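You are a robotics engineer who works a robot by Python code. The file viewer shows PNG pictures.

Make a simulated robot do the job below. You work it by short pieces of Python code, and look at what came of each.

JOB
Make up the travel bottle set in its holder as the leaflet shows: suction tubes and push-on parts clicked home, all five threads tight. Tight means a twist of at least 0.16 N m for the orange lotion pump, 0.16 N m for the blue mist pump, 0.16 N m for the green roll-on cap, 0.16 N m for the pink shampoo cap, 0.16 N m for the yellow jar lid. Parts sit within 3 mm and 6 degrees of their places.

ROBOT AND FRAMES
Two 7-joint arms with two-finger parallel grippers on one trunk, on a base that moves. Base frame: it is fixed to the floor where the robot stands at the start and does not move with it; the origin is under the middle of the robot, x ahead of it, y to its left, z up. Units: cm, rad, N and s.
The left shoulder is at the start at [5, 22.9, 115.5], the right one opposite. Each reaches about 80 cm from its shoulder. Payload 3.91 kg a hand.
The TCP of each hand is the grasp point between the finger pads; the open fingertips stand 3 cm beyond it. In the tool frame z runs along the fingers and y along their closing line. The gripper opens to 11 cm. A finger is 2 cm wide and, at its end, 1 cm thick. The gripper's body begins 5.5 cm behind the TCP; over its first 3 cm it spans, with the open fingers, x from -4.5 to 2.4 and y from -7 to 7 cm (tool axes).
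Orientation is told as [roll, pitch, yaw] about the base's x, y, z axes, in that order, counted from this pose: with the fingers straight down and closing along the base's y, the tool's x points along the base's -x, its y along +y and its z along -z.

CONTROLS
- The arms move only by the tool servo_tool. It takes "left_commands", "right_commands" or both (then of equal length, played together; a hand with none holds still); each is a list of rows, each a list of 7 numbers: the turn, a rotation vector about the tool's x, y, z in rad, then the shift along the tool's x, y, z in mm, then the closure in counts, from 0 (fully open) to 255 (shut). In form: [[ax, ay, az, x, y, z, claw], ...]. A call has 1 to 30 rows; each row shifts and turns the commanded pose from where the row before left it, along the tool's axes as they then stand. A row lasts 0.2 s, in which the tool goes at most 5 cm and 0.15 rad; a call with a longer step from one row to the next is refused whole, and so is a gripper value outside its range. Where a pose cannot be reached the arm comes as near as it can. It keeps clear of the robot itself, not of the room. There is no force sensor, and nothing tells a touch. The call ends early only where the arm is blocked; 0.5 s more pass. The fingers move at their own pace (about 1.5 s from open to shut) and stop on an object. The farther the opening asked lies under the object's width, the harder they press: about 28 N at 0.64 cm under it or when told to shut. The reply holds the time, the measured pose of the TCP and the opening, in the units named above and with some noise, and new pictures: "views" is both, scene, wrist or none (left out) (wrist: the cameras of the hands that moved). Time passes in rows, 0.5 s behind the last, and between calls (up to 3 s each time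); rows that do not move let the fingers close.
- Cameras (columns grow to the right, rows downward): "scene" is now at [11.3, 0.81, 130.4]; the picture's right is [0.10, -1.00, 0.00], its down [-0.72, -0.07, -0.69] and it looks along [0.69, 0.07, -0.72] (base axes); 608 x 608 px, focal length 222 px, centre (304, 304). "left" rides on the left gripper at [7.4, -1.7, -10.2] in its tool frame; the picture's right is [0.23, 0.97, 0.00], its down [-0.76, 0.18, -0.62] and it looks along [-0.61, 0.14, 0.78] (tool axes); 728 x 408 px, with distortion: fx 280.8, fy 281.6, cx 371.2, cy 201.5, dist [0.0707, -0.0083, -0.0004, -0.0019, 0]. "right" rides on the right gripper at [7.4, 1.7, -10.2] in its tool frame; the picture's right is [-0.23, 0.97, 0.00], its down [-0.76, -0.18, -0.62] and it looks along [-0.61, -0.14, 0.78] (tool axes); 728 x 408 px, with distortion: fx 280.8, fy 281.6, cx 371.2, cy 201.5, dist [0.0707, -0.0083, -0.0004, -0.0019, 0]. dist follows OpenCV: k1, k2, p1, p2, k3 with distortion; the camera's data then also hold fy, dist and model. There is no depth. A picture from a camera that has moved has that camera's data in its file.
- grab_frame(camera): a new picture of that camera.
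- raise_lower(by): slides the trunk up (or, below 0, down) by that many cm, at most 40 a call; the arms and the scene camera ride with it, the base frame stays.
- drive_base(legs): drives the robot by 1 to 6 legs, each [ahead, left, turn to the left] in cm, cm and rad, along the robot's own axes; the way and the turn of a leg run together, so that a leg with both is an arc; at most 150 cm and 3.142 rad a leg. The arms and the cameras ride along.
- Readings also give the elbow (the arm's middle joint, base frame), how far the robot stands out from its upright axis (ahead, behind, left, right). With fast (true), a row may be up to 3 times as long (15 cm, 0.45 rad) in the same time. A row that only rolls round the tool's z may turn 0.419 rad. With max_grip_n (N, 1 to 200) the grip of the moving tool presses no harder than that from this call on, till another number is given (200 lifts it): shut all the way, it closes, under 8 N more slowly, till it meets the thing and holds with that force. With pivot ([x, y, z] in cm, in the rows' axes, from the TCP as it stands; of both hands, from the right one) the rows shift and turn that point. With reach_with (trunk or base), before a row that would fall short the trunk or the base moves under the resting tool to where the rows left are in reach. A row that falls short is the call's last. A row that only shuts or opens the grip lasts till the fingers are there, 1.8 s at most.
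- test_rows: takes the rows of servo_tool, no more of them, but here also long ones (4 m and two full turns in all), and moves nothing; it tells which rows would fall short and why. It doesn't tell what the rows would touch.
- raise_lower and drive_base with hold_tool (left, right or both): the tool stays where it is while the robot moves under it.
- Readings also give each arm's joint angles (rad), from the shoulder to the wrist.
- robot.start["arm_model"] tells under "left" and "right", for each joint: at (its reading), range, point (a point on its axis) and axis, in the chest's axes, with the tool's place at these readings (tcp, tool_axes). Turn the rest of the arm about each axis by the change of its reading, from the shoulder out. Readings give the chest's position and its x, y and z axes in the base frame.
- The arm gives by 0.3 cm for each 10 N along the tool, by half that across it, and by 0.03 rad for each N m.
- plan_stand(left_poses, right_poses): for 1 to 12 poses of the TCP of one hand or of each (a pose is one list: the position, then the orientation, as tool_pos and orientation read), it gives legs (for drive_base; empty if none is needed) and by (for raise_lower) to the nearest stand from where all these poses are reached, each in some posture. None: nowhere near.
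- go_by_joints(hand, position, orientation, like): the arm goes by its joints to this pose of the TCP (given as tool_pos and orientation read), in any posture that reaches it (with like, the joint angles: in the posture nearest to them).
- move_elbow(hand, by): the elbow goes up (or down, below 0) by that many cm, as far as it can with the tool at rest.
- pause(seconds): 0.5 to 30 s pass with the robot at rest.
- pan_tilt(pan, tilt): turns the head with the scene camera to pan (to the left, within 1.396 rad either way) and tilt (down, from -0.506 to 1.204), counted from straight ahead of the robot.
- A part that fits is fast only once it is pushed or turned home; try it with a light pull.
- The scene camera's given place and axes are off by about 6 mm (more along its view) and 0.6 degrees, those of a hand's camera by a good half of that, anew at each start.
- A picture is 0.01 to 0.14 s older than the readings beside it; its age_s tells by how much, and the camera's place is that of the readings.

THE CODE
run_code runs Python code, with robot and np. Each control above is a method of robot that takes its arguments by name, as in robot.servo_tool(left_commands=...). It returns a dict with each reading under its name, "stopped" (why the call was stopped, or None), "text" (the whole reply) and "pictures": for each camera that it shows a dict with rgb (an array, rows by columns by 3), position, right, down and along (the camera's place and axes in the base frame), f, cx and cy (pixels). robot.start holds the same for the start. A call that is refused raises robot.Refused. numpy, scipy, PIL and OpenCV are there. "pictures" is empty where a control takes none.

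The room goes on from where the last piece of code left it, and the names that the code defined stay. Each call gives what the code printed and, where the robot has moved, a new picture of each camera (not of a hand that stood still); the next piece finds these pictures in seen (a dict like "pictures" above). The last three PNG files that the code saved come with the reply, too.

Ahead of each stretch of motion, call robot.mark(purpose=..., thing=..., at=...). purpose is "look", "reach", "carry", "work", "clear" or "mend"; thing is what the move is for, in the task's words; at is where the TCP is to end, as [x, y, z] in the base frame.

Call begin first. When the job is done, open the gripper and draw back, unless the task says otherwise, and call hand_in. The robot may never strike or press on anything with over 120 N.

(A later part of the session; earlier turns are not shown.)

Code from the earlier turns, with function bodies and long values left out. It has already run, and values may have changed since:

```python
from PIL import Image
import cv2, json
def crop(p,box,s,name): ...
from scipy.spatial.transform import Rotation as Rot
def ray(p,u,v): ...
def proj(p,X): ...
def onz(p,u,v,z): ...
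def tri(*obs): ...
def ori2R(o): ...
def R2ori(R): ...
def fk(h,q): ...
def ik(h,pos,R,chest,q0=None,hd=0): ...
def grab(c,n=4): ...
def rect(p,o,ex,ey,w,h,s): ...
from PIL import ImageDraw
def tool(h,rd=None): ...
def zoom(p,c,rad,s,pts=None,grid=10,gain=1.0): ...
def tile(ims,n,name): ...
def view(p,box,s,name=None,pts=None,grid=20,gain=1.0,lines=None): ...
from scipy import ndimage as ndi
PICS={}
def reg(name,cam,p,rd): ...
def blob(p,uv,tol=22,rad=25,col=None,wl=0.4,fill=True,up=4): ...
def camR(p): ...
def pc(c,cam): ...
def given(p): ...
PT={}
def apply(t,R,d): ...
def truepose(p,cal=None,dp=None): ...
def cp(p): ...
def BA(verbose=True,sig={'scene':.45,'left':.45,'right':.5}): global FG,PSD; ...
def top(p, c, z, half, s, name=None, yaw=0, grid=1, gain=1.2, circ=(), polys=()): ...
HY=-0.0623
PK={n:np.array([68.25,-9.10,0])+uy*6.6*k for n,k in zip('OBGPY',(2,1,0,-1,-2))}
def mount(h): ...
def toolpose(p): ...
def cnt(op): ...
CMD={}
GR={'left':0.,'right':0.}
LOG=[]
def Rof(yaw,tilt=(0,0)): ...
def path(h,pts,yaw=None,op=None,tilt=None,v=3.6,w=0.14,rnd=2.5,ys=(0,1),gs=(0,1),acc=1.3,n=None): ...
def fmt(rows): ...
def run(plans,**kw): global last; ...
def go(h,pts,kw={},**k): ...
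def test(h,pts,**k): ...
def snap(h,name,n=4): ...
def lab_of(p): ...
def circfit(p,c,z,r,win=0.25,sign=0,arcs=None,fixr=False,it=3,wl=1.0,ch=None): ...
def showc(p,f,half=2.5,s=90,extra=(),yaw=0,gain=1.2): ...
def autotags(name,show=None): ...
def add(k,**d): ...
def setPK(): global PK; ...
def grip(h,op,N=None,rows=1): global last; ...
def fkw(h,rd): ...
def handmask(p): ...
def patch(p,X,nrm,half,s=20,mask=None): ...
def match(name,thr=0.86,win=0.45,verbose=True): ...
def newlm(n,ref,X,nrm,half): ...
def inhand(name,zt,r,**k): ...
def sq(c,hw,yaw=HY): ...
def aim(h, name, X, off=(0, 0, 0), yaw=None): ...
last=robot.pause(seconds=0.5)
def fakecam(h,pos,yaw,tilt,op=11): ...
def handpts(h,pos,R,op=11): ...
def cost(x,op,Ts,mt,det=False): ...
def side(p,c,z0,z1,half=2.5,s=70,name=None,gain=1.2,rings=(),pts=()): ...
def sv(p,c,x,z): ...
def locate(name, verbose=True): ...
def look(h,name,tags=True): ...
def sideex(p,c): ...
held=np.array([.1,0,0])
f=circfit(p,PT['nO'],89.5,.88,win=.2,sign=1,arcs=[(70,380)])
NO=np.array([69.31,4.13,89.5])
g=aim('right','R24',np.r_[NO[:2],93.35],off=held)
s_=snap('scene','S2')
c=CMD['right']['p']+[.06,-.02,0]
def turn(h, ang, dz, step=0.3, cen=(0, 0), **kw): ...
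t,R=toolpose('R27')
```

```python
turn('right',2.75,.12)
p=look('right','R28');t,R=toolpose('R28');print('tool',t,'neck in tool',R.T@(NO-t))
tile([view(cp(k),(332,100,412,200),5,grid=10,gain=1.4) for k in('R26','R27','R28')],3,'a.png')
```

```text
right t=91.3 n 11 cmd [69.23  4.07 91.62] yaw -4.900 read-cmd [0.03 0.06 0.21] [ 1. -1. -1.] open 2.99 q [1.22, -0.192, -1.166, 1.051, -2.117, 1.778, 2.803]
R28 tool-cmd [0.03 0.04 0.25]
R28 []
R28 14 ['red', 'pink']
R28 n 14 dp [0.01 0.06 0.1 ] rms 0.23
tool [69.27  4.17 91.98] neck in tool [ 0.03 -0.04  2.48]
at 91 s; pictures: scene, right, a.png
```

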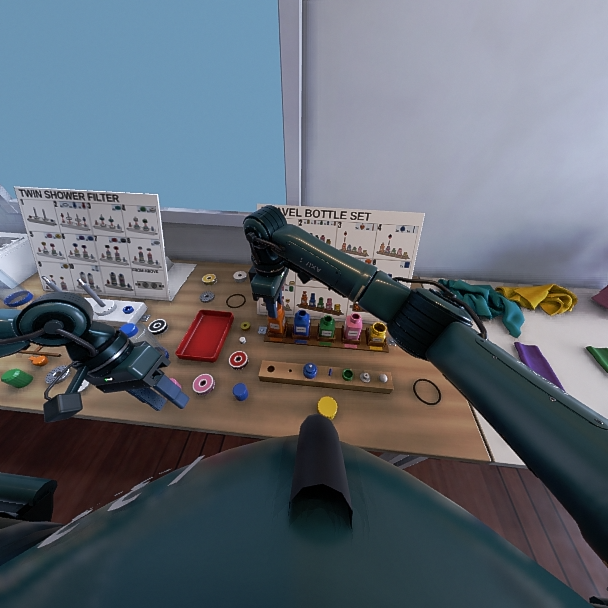

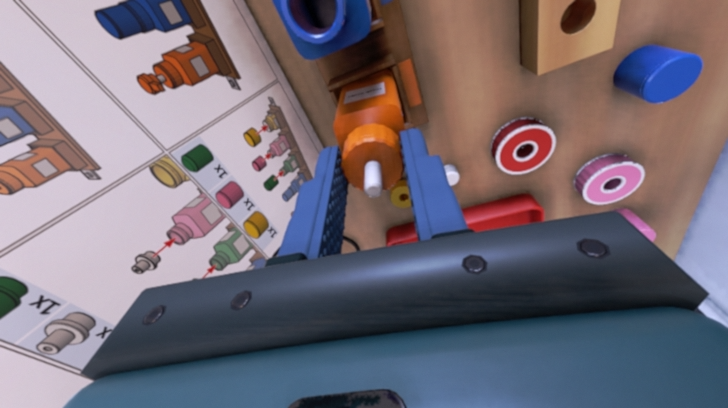

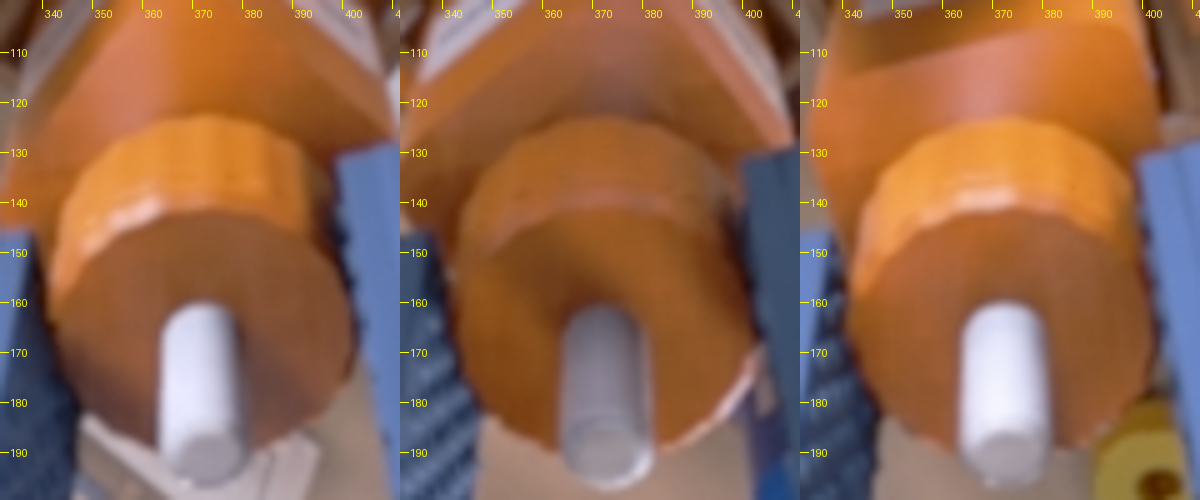

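```python
grip('right',4.0)
turn('right',-5.75,-.15,step=.41)
grip('right',0,N=25)
p=look('right','R29');t,R=toolpose('R29');print('tool',t,'neck in tool',R.T@(NO-t))
turn('right',2.0,.2)
p=look('right','R30');t,R=toolpose('R30');print('tool',t,'neck in tool',R.T@(NO-t))
tile([view(cp(k),(332,100,412,200),5,grid=10,gain=1.4) for k in('R29','R30')],3,'a.png')
```

```text
right grip t=91.8 open 4.02 read-cmd [ 0.24 -0.01  0.2 ] None
right t=95.5 n 16 cmd [69.23  4.07 91.77] yaw 0.850 read-cmd [0.09 0.06 0.31] [ 1. -1. -1.] open 4.02 q [1.449, -0.141, -1.532, 1.051, -1.703, 1.559, -2.869]
right grip t=96.4 open 3.01 read-cmd [0.14 0.07 0.24] None
R29 tool-cmd [0.15 0.05 0.19]
R29 []
R29 10 ['red']
R29 n 10 dp [-0.02  0.01  0.05] rms 0.16
tool [69.38  4.13 92.01] neck in tool [0.04 0.05 2.51]
right t=98.4 n 8 cmd [69.23  4.07 91.57] yaw -1.150 read-cmd [ 0.16 -0.01  0.43] [-4.  4. -7.] open 3.01 q [1.401, -0.147, -1.461, 1.047, -1.784, 1.606, -0.871]
R30 tool-cmd [0.13 0.02 0.41]
R30 [('tagO', [1.2, -2.0])]
R30 7 []
R30 n 8 dp [-0.09 -0.06 -0.09] rms 0.36
tool [69.26  4.02 91.9 ] neck in tool [0.09 0.1  2.4 ]
at 98 s; pictures: scene, right, a.png
```

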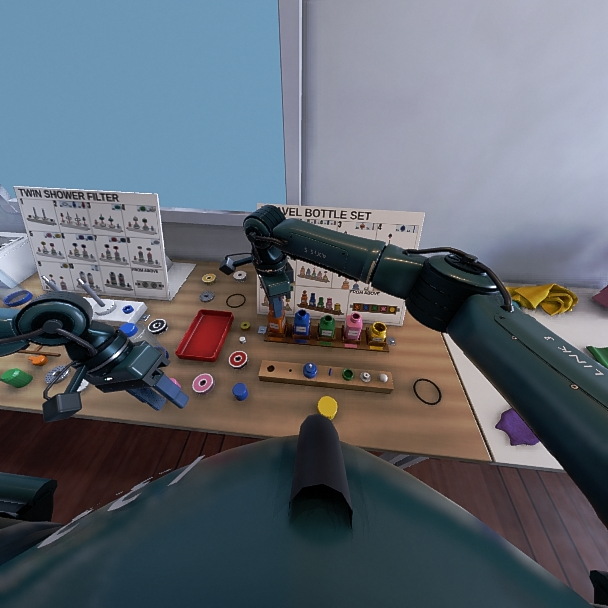

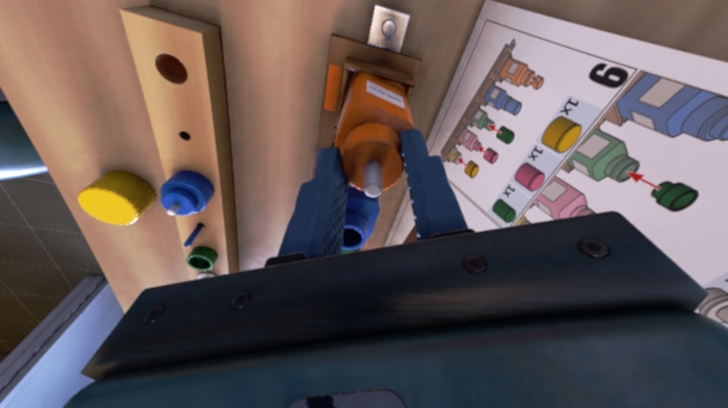

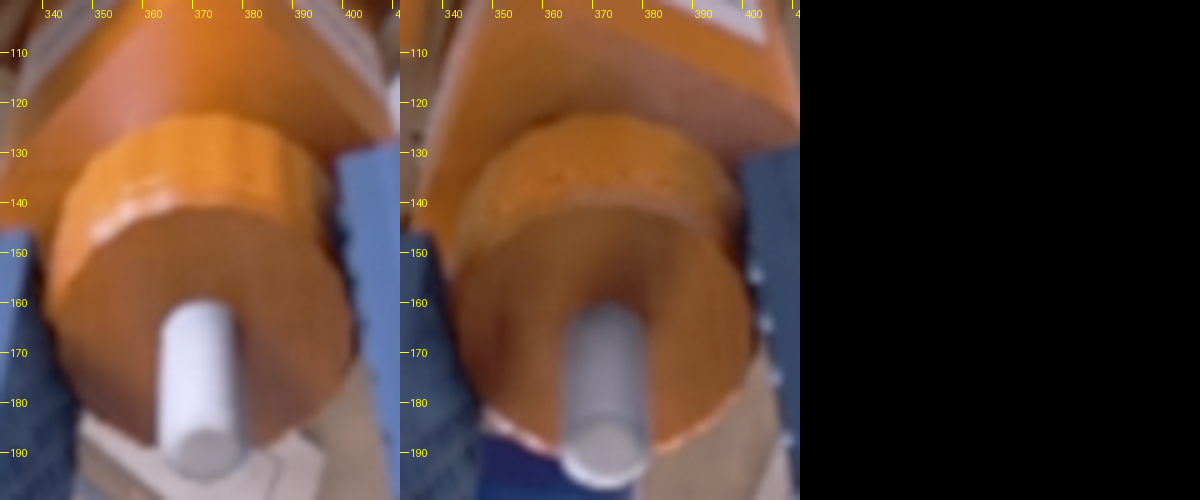

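```python
turn('right',1.9,.07)
p=look('right','R31');t,R=toolpose('R31');print('tool',t,'neck in tool',R.T@(NO-t),R2ori(R))
tile([view(cp(k),(332,100,412,200),5,grid=10,gain=1.4) for k in('R30','R31')],3,'a.png')
```

```text
right t=100.4 n 8 cmd [69.23  4.07 91.5 ] yaw -3.050 read-cmd [ 0.11 -0.02  0.26] [ 0. -1. -6.] open 3.01 q [1.325, -0.155, -1.347, 1.052, -1.913, 1.669, 1.009]
R31 tool-cmd [0.09 0.04 0.31]
R31 []
R31 1 ['nut']
R31 n 1 dp [-0.1  -0.01  0.03] rms 0.16
tool [69.21  4.09 91.84] neck in tool [ 0.1  -0.03  2.34] [-0.    0.   -3.05]
at 100 s; pictures: scene, right, a.png
```

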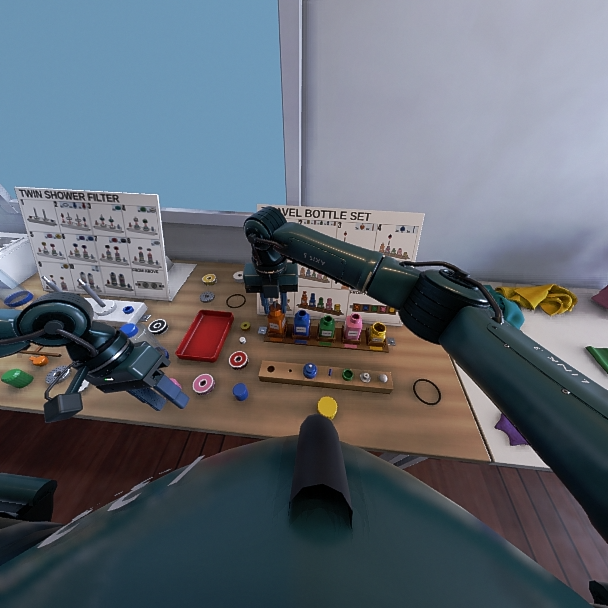

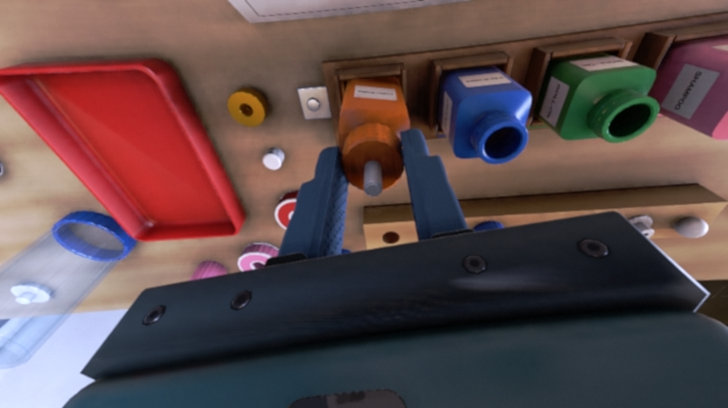

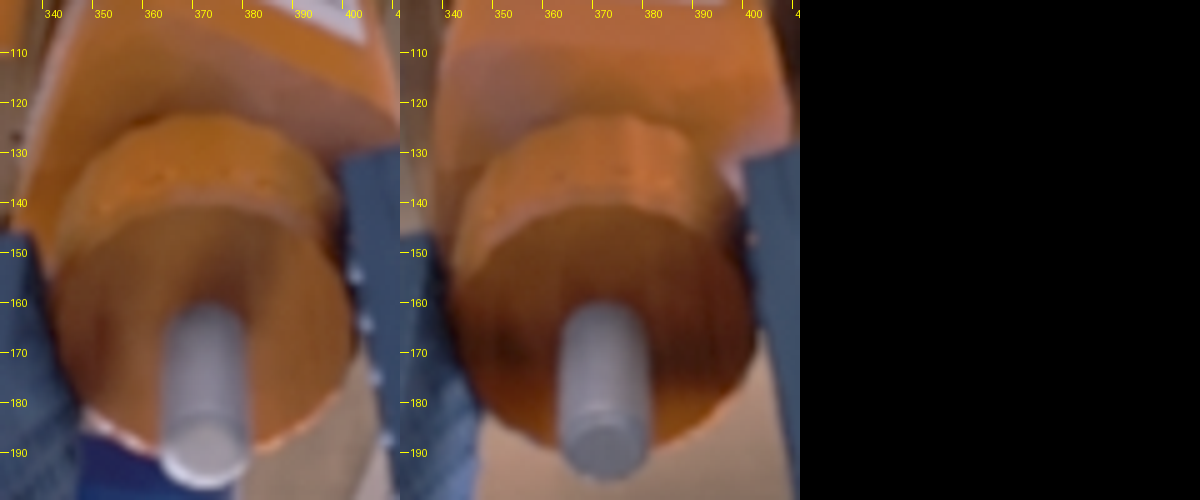

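```python
turn('right',1.85,.07)
p=look('right','R32');t,R=toolpose('R32');print('tool',t,'neck in tool',R.T@(NO-t),R2ori(R))
tile([view(cp(k),(332,100,412,200),5,grid=10,gain=1.4) for k in('R28','R32')]+[top(cp(k),NO,87.4,3.5,70,yaw=HY+np.pi/2,polys=[sq(NO,1.9)]) for k in('R28','R32')],2,'a.png')
```

```text
right t=102.4 n 8 cmd [69.23  4.07 91.43] yaw -4.900 read-cmd [0.05 0.04 0.19] [-3. -4. -6.] open 3.01 q [1.223, -0.188, -1.185, 1.052, -2.103, 1.765, 2.815]
R32 tool-cmd [-0.02 -0.    0.23]
R32 []
R32 14 ['red', 'pink']
R32 n 14 dp [0.04 0.09 0.06] rms 0.22
tool [69.25  4.16 91.73] neck in tool [ 0.01 -0.05  2.23] [-0.    0.    1.38]
at 102 s; pictures: scene, right, a.png
```

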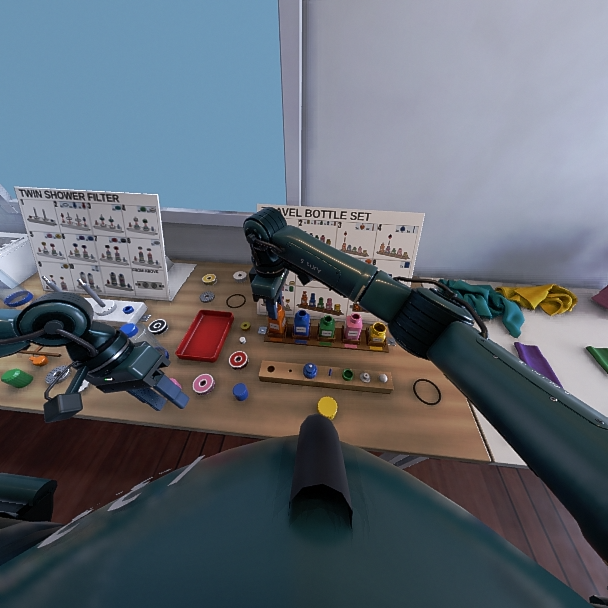

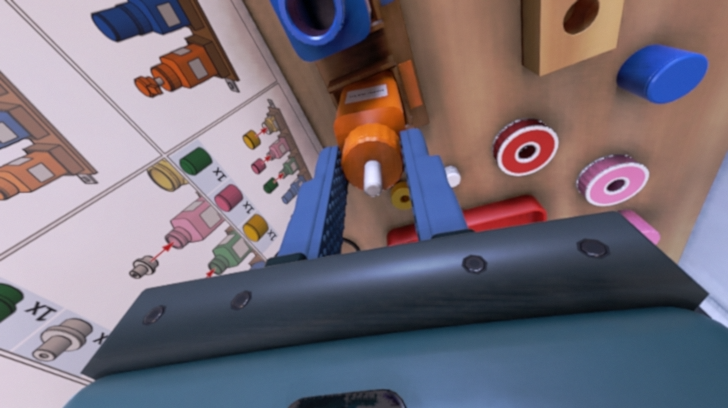

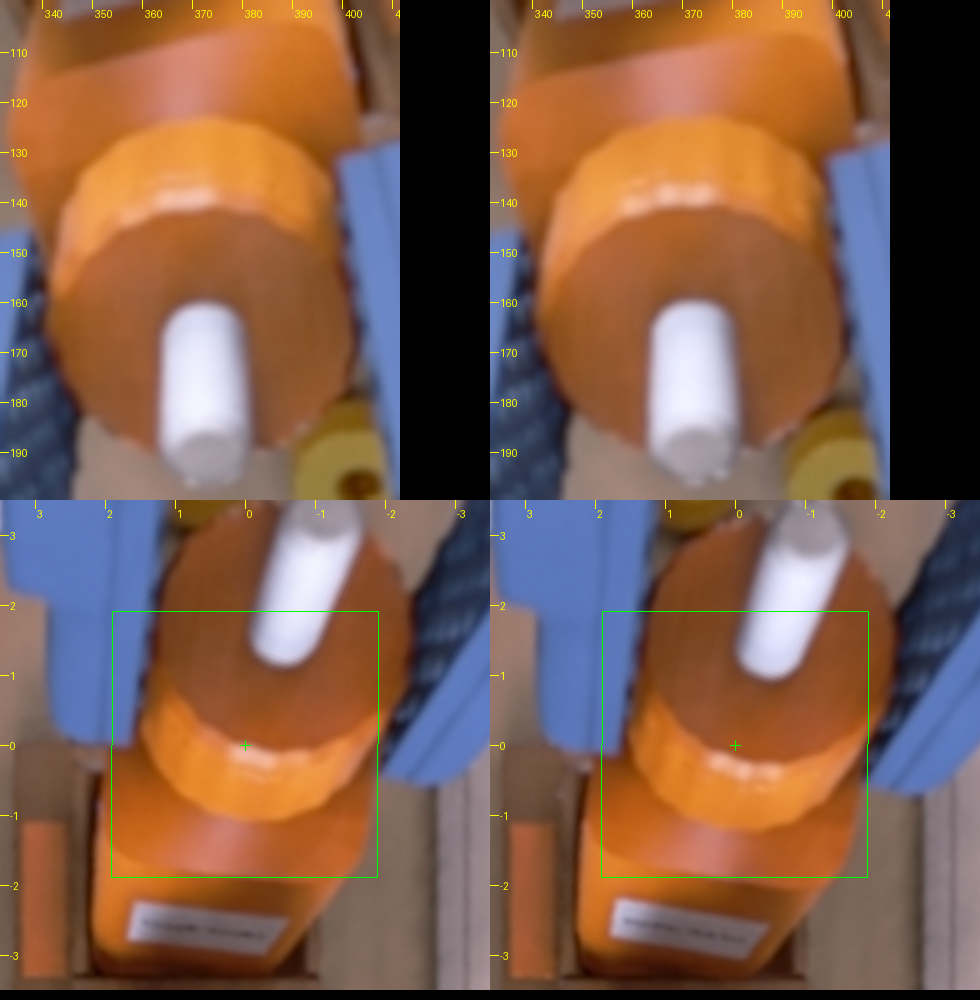

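```python
grip('right',4.0)
turn('right',-5.75,-.1,step=.41)
grip('right',0,N=25)
p=look('right','R33');t,R=toolpose('R33');print('tool',t,'neck in tool',R.T@(NO-t),R2ori(R)*1000)
turn('right',.8,.1)
p=look('right','R34');t,R=toolpose('R34');print('tool',t,'neck in tool',R.T@(NO-t),R2ori(R)*1000)
tile([view(cp(k),(332,100,412,200),6,grid=10,gain=1.2) for k in('R33','R34')],3,'a.png')
```

```text
right grip t=103.0 open 4.02 read-cmd [ 0.02 -0.07  0.15] None
right t=106.6 n 16 cmd [69.23  4.07 91.53] yaw 0.850 read-cmd [ 0.17 -0.01  0.35] [-0. -4.  1.] open 4.02 q [1.447, -0.14, -1.545, 1.052, -1.702, 1.548, -2.868]
right grip t=107.4 open 3.0 read-cmd [ 0.16 -0.01  0.34] None
R33 tool-cmd [ 0.14 -0.02  0.26]
R33 []
R33 9 ['red']
R33 n 9 dp [-0.05  0.06  0.01] rms 0.13
tool [69.31  4.11 91.8 ] neck in tool [-0.01  0.02  2.3 ] [ -1.49  -0.95 843.2 ]
right t=108.6 n 4 cmd [69.23  4.07 91.43] yaw 0.050 read-cmd [ 0.15 -0.01  0.4 ] [-4. -1. -6.] open 3.0 q [1.419, -0.145, -1.501, 1.051, -1.751, 1.578, -2.065]
R34 tool-cmd [0.11 0.05 0.35]
R34 [('tagP', [0.3, 0.2]), ('tagG', [0.4, 0.2]), ('tagB', [0.7, 0.3]), ('tagO', [0.8, 0.3])]
R34 5 ['nut', 'oringB']
R34 n 9 dp [-0.01 -0.04 -0.05] rms 0.09
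tool [69.32  4.07 91.73] neck in tool [0.01 0.07 2.23] [-4.5  -0.72 44.92]
at 109 s; pictures: scene, right, a.png
```

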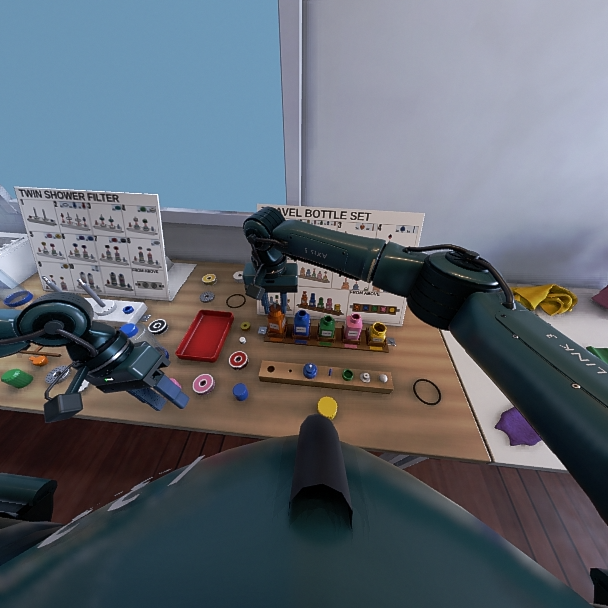

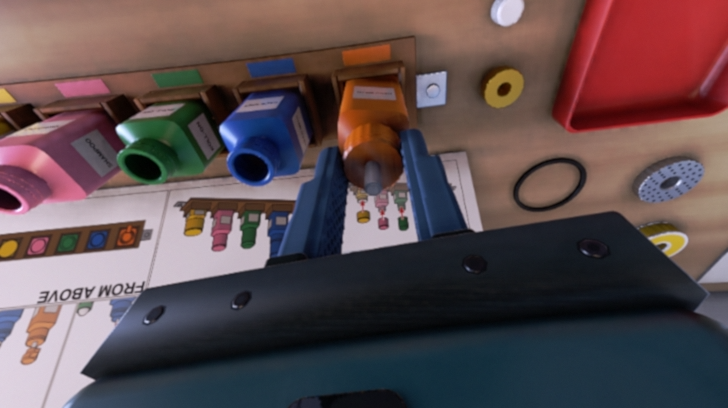

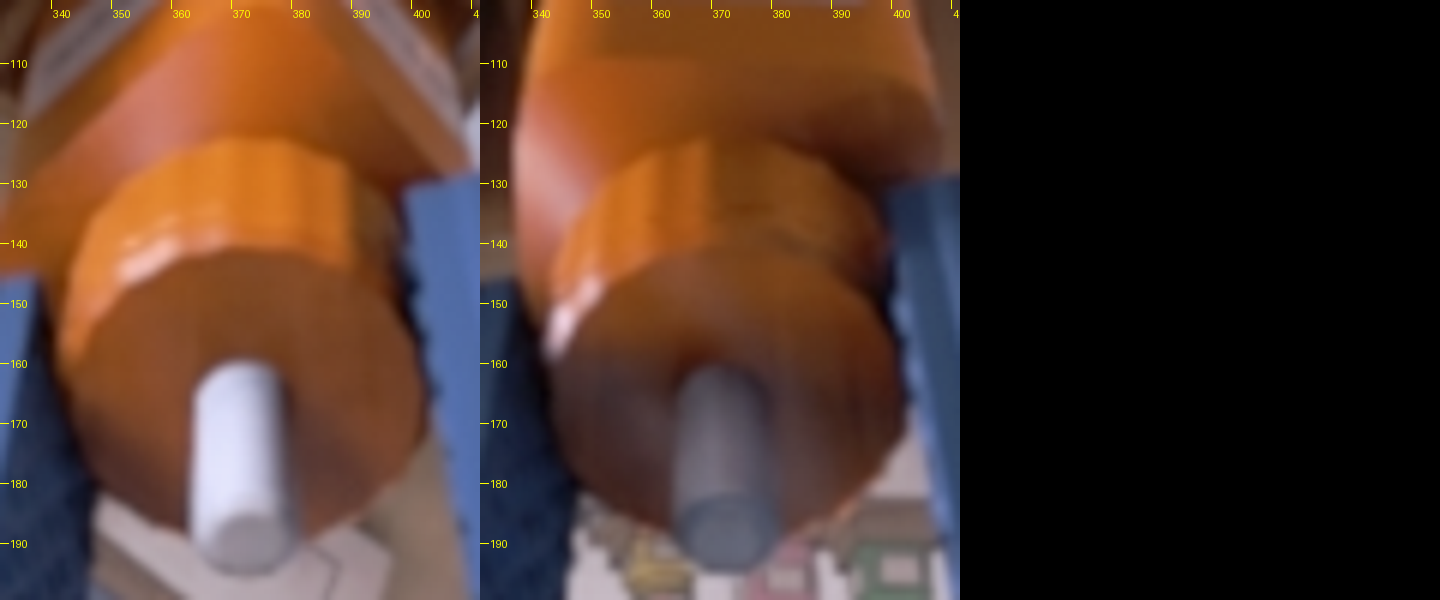

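```python
def lag(h,rd,yaw,tilt=(0,0)):
    p_,R_,_=fk(h,rd[h+'_joint angles']);R_=Rot.from_euler('z',-.0675).as_matrix()@R_
    return Rot.from_matrix(R_@Rof(yaw,tilt).T).as_rotvec()*1000,Rot.from_euler('z',-.0675).as_matrix()@p_
for h,cpos,yw,rd in LOG[-16:]:
    a,b=lag(h,rd,yw);print(h,rd['time'],cpos,round(yw,2),a.round(1),(b+[20.65,-3.28,115.4]-cpos).round(2),rd['chest position'],rd['chest axes'][0])
```

```text
right 76.6 [56.54 -0.31 91.82] 0.85 [ 3.3 -3.7 -1.9] [ 0.17 -0.02 -0.26] [20.57, -3.14, 115.77] [0.9977, -0.0676, 0.0]
right 77.8 [56.46 -0.34 91.12] 0.85 [ 3.1 -3.5 -0. ] [ 0.15  0.08 -0.27] [20.57, -3.13, 115.77] [0.9977, -0.0676, 0.0]
right 79.0 [56.43 -0.36 90.22] 0.85 [ 6.  -7.  -1.6] [ 0.25 -0.    0.43] [20.56, -3.22, 115.88] [0.9977, -0.0676, 0.0009]
right 79.5 [56.43 -0.36 89.92] 0.85 [ 6.2 -7.3  0.2] [0.24 0.   0.48] [20.55, -3.22, 115.87] [0.9977, -0.0676, 0.0011]
right 81.0 [56.43 -0.36 94.8 ] 0.85 [ 2.7 -2.4 -0.9] [ 0.01  0.02 -0.17] [20.58, -3.32, 115.68] [0.9977, -0.0676, 0.0]
right 83.2 [69.36  4.08 99.44] 0.85 [ 2.   0.1 -0.1] [ 0.25  0.04 -0.18] [20.59, -3.33, 115.68] [0.9977, -0.0676, -0.0001]
right 84.7 [69.17  4.09 93.16] 0.85 [ 0.8  0.6 -0.8] [ 0.13  0.01 -0.23] [20.58, -3.32, 115.68] [0.9977, -0.0676, 0.0]
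right 86.1 [69.23  4.07 91.86] 0.85 [ 2.1  0.8 -0.3] [ 0.13  0.04 -0.05] [20.53, -3.34, 115.69] [0.9977, -0.0676, 0.0006]
right 88.7 [69.23  4.07 91.74] -2.15 [-0.9  2.9  2.7] [ 0.21 -0.07  0.22] [20.56, -3.17, 115.66] [0.9977, -0.0676, 0.0005]
right 91.3 [69.23  4.07 91.62] -4.9 [-1.2 -2.1  0.5] [ 0.18 -0.05  0.34] [20.55, -3.16, 115.41] [0.9977, -0.0676, 0.0004]
right 95.5 [69.23  4.07 91.77] 0.85 [ 0.2 -0.1  0.2] [ 0.19 -0.06  0.4 ] [20.63, -3.18, 115.38] [0.9977, -0.0676, 0.0001]
right 98.4 [69.23  4.07 91.57] -1.15 [-3.9  1.2 -6.8] [ 0.19 -0.07  0.43] [20.61, -3.19, 115.38] [0.9977, -0.0676, 0.0003]
right 100.4 [69.23  4.07 91.5 ] -3.05 [ 1.1 -1.  -5.9] [ 0.18 -0.09  0.27] [20.61, -3.26, 115.44] [0.9977, -0.0676, 0.0005]
right 102.4 [69.23  4.07 91.43] -4.9 [-2.1 -2.4 -5.2] [ 0.1  -0.02  0.2 ] [20.63, -3.25, 115.42] [0.9977, -0.0676, 0.0004]
right 106.6 [69.23  4.07 91.53] 0.85 [-2.2 -2.9  0.8] [ 0.2  -0.13  0.21] [20.66, -3.24, 115.44] [0.9977, -0.0676, 0.0]
right 108.6 [69.23  4.07 91.43] 0.05 [-4.5 -2.9 -3.9] [ 0.12 -0.01  0.3 ] [20.65, -3.25, 115.43] [0.9977, -0.0676, 0.0001]
at 109 s; pictures: none, as the robot has not moved
```

```python
def unwrap(name,r,z0,z1,x0=0.0,a0=-62,a1=62,s=8,hh=40):
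    p=PICS[name];h=p['cam'];mt,mR=mount(h)
    aa,zz=np.meshgrid(np.radians(np.arange(a0*s,a1*s)/s)+np.arctan2(mt[1],mt[0]),np.linspace(z0,z1,hh))
    X=np.stack([x0+r*np.cos(aa),r*np.sin(aa),zz],-1);uv=pc((X-mt)@mR,h).astype(np.float32)
    a=cv2.remap(p['rgb'].astype(np.float32),uv[...,0],uv[...,1],cv2.INTER_CUBIC)
    return a
def ribs(names,r,z0,z1,fn='a.png',**k):
    rows=[]
    for n in names:
        a=unwrap(n,r,z0,z1,**k);g=np.log(a.sum(2)+5);pr=g.mean(0);d=ndi.gaussian_filter1d(pr,8,order=1);d=d-ndi.gaussian_filter1d(d,70)
        im=Image.fromarray(np.vstack([np.clip(a*1.2,0,255).astype(np.uint8),np.full((50,a.shape[1],3),255,np.uint8)]));D=ImageDraw.Draw(im)
        y=np.abs(ndi.gaussian_filter1d(pr,8,order=1));y=np.minimum(y/(np.percentile(y,90)+1e-9),1.5)*30
        D.line([(i,88-v) for i,v in enumerate(y)],fill='black');D.text((2,42),n,fill='red')
        for xx in range(16,a.shape[1],80):D.line([xx,84,xx,90],fill='blue')
        rows.append(im)
    tile(rows,1,fn)
ribs(['R26','R27','R28','R29','R30','R31','R32','R33','R34'],1.5,2.45,3.35)
```

```text
at 109 s; pictures: a.png
```

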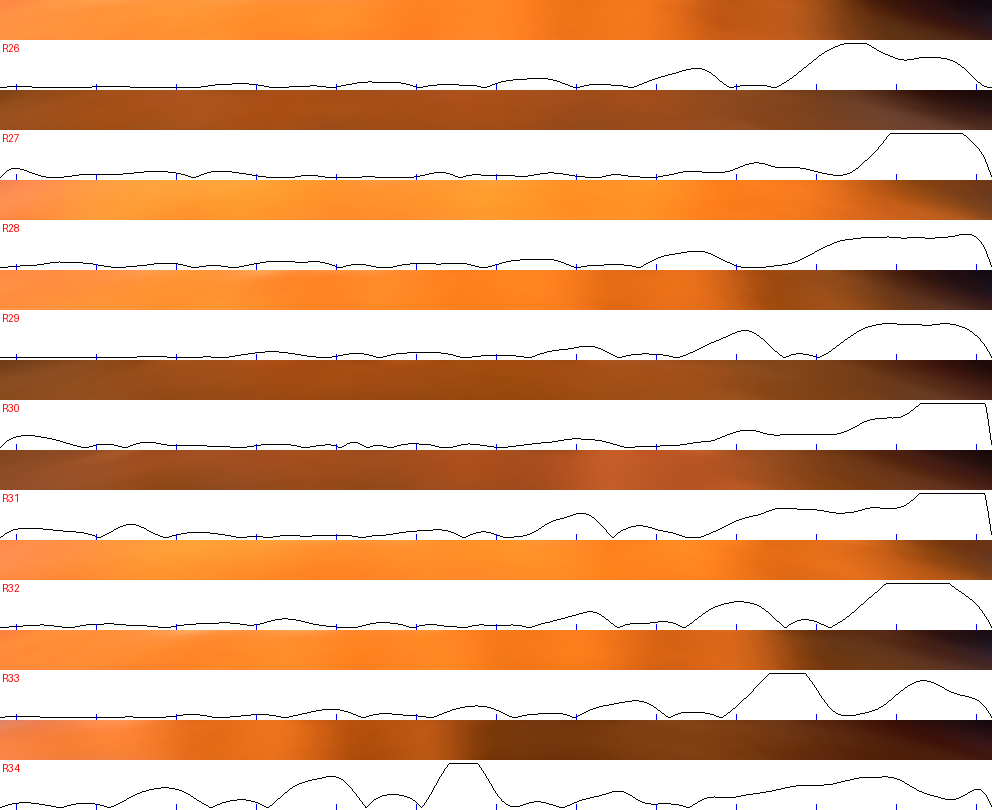

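```python
def chk(h,name):
    p=look(h,name,tags=False);t,R=toolpose(name);a,b=lag(h,last,CMD[h]['yaw']);print('   tool',t,'lag',a.round(1));return p
turn('right',2.05,.08)
chk('right','R35')
ribs(['R33','R34','R30','R35'],1.5,2.45,3.35)
```

```text
right t=110.5 n 8 cmd [69.23  4.07 91.35] yaw -2.000 read-cmd [ 0.23 -0.08  0.14] [ 3. -1.  1.] open 3.01 q [1.356, -0.147, -1.408, 1.052, -1.85, 1.628, -0.037]
R35 tool-cmd [ 0.18 -0.06  0.18]
R35 11 ['red']
R35 n 11 dp [-0.18 -0.01  0.04] rms 0.43
   tool [69.23  4.   91.58] lag [3.  0.4 1. ]
at 111 s; pictures: scene, right, a.png
```

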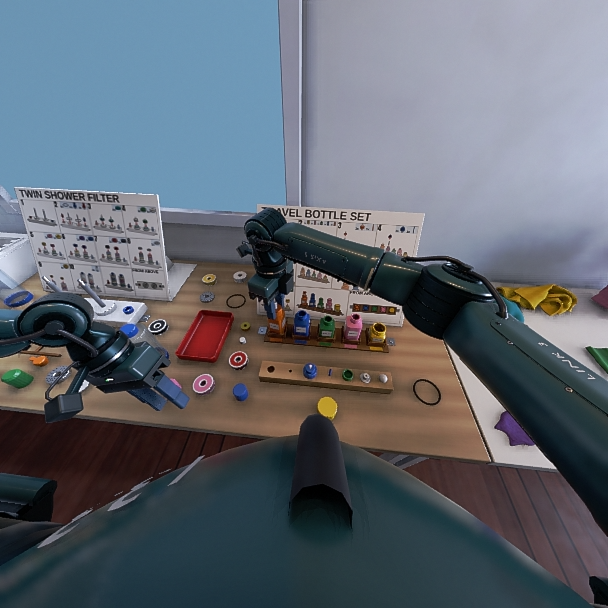

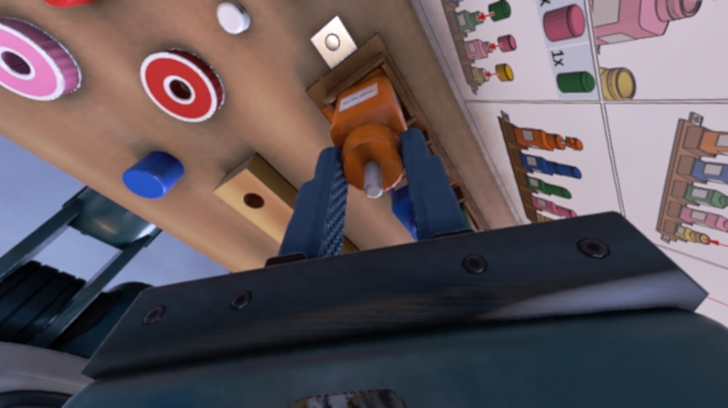

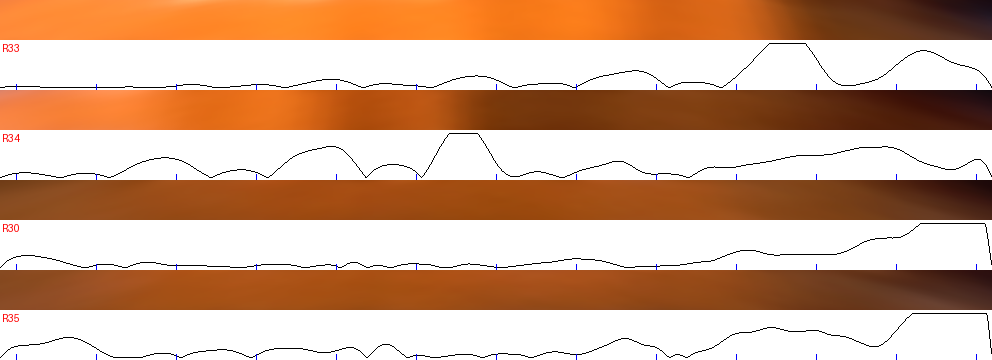

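```python
turn('right',1.42,.08)
chk('right','R36')
ribs(['R34','R35','R31','R36'],1.5,2.45,3.35)
```

```text
right t=112.1 n 6 cmd [69.23  4.07 91.27] yaw -3.420 read-cmd [ 0.13 -0.1   0.21] [ 0. -3.  1.] open 3.05 q [1.292, -0.162, -1.307, 1.051, -1.967, 1.691, 1.361]
R36 tool-cmd [ 0.11 -0.12  0.16]
R36 2 ['nut']
R36 n 2 dp [-0.14  0.14  0.1 ] rms 0.24
   tool [69.19  4.1  91.54] lag [-1.  -1.7  1.7]
at 112 s; pictures: scene, right, a.png
```

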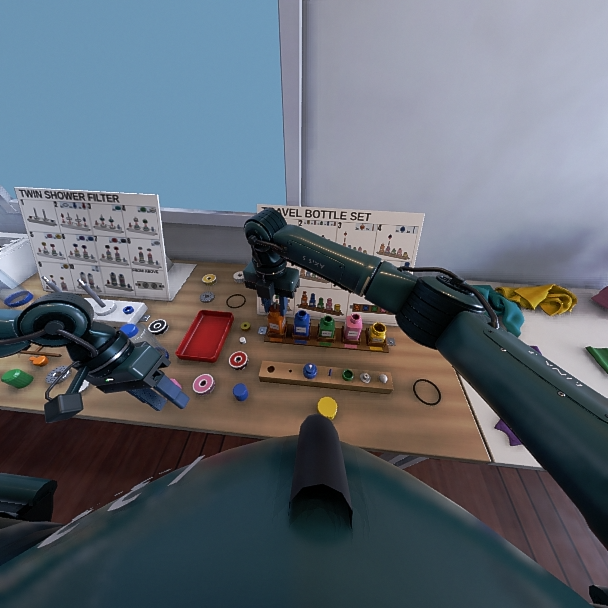

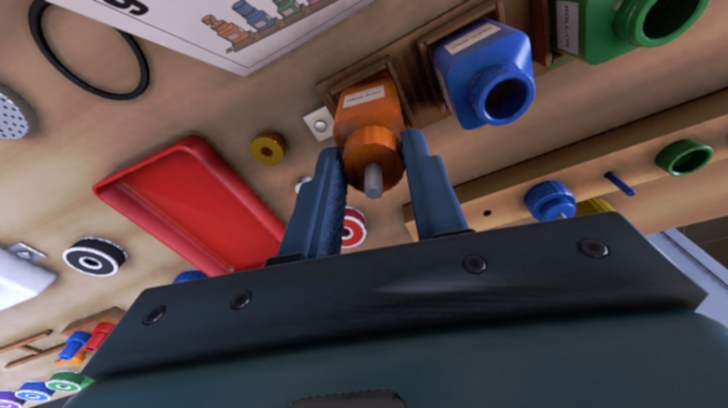

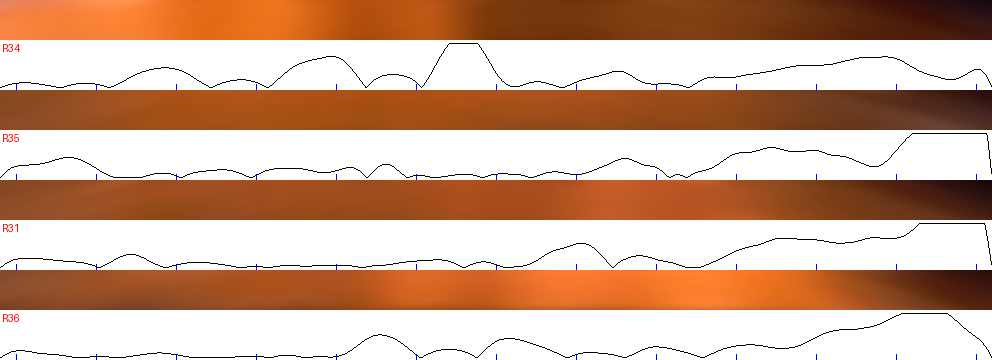

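```python
turn('right',.157,0,step=.1)
p=chk('right','R37')
ribs(['R36','R37'],1.5,2.45,3.35)
def byaw(p,c,z,name=None,half=3.2,s=70):
    return top(p,c,z,half,s,name,yaw=HY,polys=[sq(np.array(c),1.9)])
tile([byaw(cp(k),NO,87.4) for k in('R34','R36','R37')],3,'b.png')
```

```text
right t=113.1 n 3 cmd [69.23  4.07 91.27] yaw -3.577 read-cmd [ 0.11 -0.09  0.19] [-3. -3.  5.] open 2.98 q [1.285, -0.164, -1.297, 1.052, -1.981, 1.696, 1.515]
R37 tool-cmd [ 0.11 -0.02  0.21]
R37 5 ['nut', 'red']
R37 n 5 dp [-0.15  0.08  0.07] rms 0.34
   tool [69.18  4.13 91.56] lag [-1.1 -3.9  3.1]
at 113 s; pictures: scene, right, a.png, b.png
```

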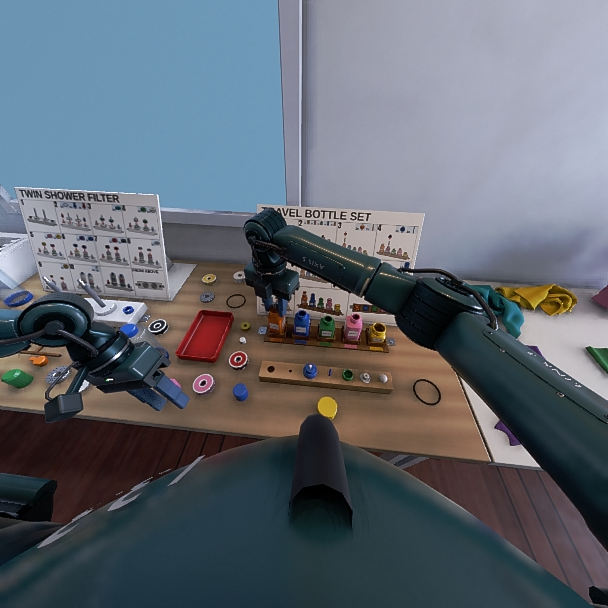

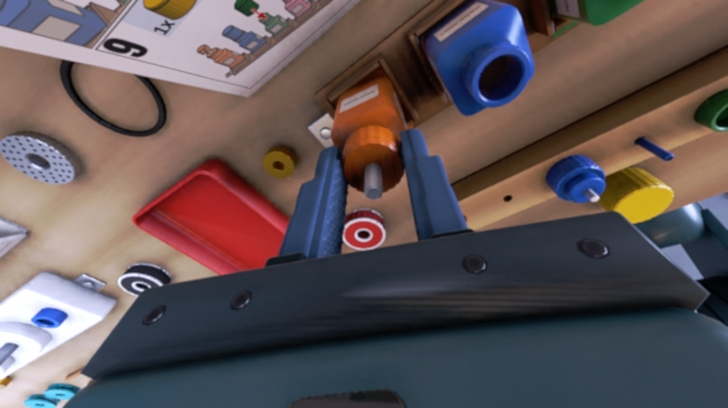

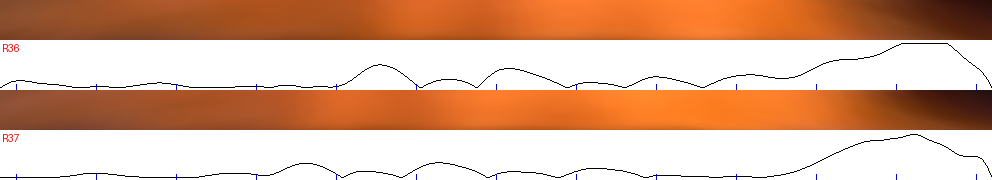

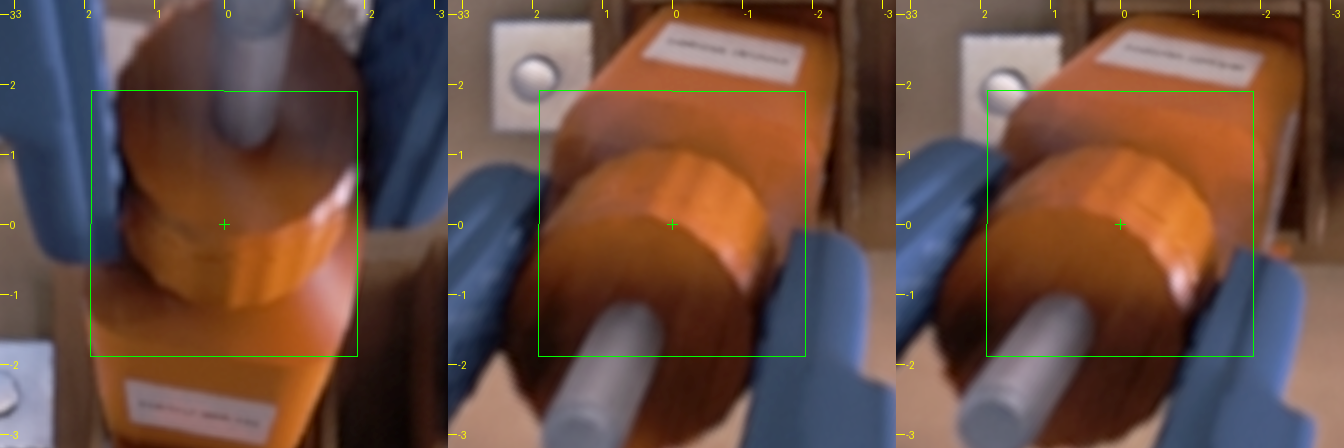

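```python
def labyaw(name,n,zl=84.3,dbg=None):
    # heading of a placed bottle against the holder, from the label that faces the camera best
    p=cp(name);c=PK[n];d=p['position'][:2]-c[:2];k=int(np.round((np.arctan2(d[1],d[0])-HY)/(np.pi/2)));a=HY+k*np.pi/2
    nr=np.array([np.cos(a),np.sin(a),0]);ex=np.array([-nr[1],nr[0],0]);X=np.r_[c[:2],zl]+1.9*nr;s=60
    im=rect(p,X-2.2*ex-1.6*nr,ex,nr,4.4,3.2,s);lab=cv2.cvtColor(im.astype(np.float32)/255,cv2.COLOR_RGB2LAB)
    sc=ndi.gaussian_filter(lab[...,0]-np.hypot(lab[...,1],lab[...,2])*1.2,1.5);cen=sc[int(1.0*s):int(2.2*s),int(1.5*s):int(2.9*s)]
    th=(np.percentile(cen,92)+np.percentile(sc[:,int(1.2*s):int(3.2*s)],20))/2;m=ndi.binary_fill_holes(ndi.binary_closing(sc>th,iterations=3));l,N=ndi.label(m)
    ids=l[int(1.0*s):int(2.2*s),int(1.5*s):int(2.9*s)];m=l==np.bincount(ids[ids>0]).argmax()
    xs=np.nonzero(m.any(0))[0];xs=xs[int(len(xs)*.22):int(len(xs)*.78)];tp=m[:,xs].argmax(0);bt=m.shape[0]-m[::-1,xs].argmax(0)
    ang=[-np.degrees(np.arctan(np.polyfit(xs,y,1)[0])) for y in(tp,bt)]
    if dbg is not None:
        v=im.copy();v[tp,xs]=(0,255,0);v[bt-1,xs]=(0,255,0);dbg.append(Image.fromarray(v))
    return np.round(ang,1)
dbg=[];print([labyaw(k,'O',dbg=dbg) for k in('R28','R34','R36','R37')])
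turn('right',-.17,0,step=.1)
p=chk('right','R38');print(labyaw('R38','O',dbg=dbg))
tile(dbg,5,'b.png');ribs(['R37','R38'],1.5,2.45,3.35)
```

```text
[array([-7.3, -7.3]), array([ -9.8, -10.2]), array([ -9.9, -10.6]), array([ -9.9, -10.7])]
right t=114.0 n 3 cmd [69.23  4.07 91.27] yaw -3.407 read-cmd [ 0.12 -0.1   0.19] [-0. -1. -9.] open 2.97 q [1.295, -0.162, -1.312, 1.049, -1.962, 1.689, 1.36]
R38 tool-cmd [ 0.13 -0.02  0.16]
R38 3 ['nut', 'black']
R38 n 3 dp [-0.16  0.04  0.08] rms 0.26
   tool [69.2   4.09 91.53] lag [ -2.5  -1.1 -10.2]
[-1.3 -1.4]
at 114 s; pictures: scene, right, b.png, a.png
```

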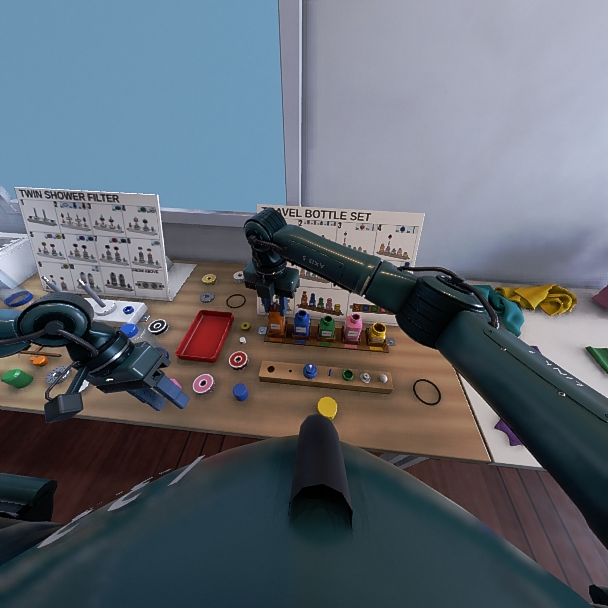

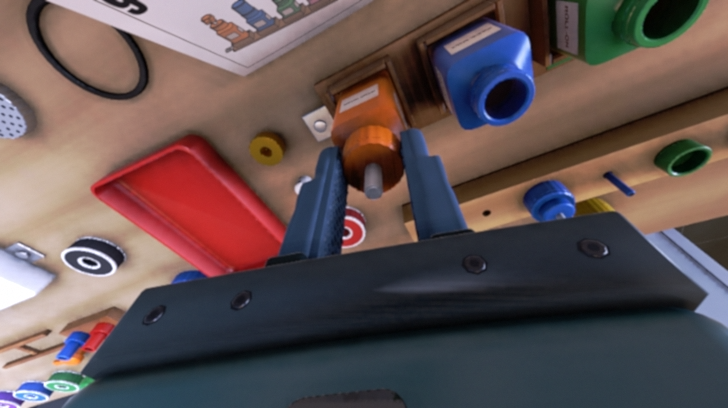

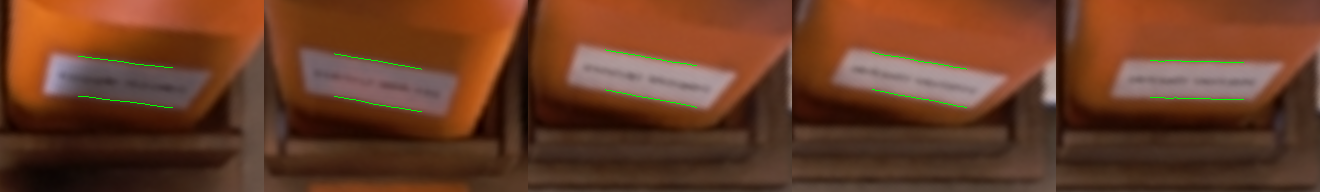

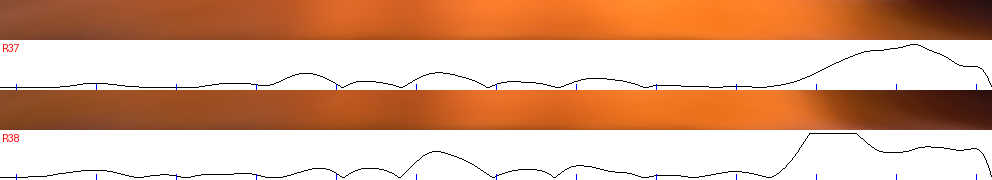

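```python
print([(k,labyaw(k,'O')) for k in('R26','R27','R29','R30','R31','R32','R33','R35')])
robot.mark(purpose='clear',thing='orange lotion pump',at=[69.2,4.1,97])
grip('right',4.3)
robot.mark(purpose='reach',thing='blue mist pump',at=[56.16,-4.82,86.1])
c=CMD['right']['p'];wp=[np.r_[c[:2],97.5],(56.1,-4.85,97),(56.1,-4.85,91.0)]
try: go('right',wp,yaw=.85,w=.38,ys=(.05,.95),rnd=1.2)
except robot.Refused as e:
    print('refused',e);go('right',wp,yaw=.85,ys=(.05,.95),rnd=1.2)
p=look('right','R39')
t,R=toolpose('R39');print(t,R.T@(PT['stemB']-t))
view(p,(200,0,560,220),4,'a.png',pts=[proj(p,PT[n]) for n in('stemB','tBt','tBb','tOb','hous','rFL')])
```

```text
[('R26', array([-1.4, 46.6])), ('R27', array([-4.5, -4.8])), ('R29', array([-8.5, 34.2])), ('R30', array([-10., -10.])), ('R31', array([ -9.5, -10.3])), ('R32', array([-10.8, -10.1])), ('R33', array([-11.3,  41. ])), ('R35', array([ -9.4, -10.6]))]
right grip t=114.5 open 4.3 read-cmd [ 0.12 -0.1   0.19] None
refused row 3 steps farther than a row can; nothing moved
right t=122.4 n 36 cmd [56.1  -4.85 91.  ] yaw 0.850 read-cmd [0.07 0.14 0.31] [-1.  1. -7.] open 4.3 q [1.389, 0.267, -1.566, 1.881, -1.749, 1.585, -2.44]
R39 tool-cmd [0.13 0.17 0.23]
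R39 [('tagY', [-0.2, 0.3]), ('tagP', [0.2, 0.3]), ('tagG', [-0.2, 0.4]), ('tagO', [-0.6, 0.1])]
R39 1 ['ocapT']
R39 n 5 dp [-0.01 -0.01 -0.05] rms 0.31
[56.21 -4.69 91.18] [ 0.12 -0.04  5.04]
at 122 s; pictures: scene, right, a.png
```

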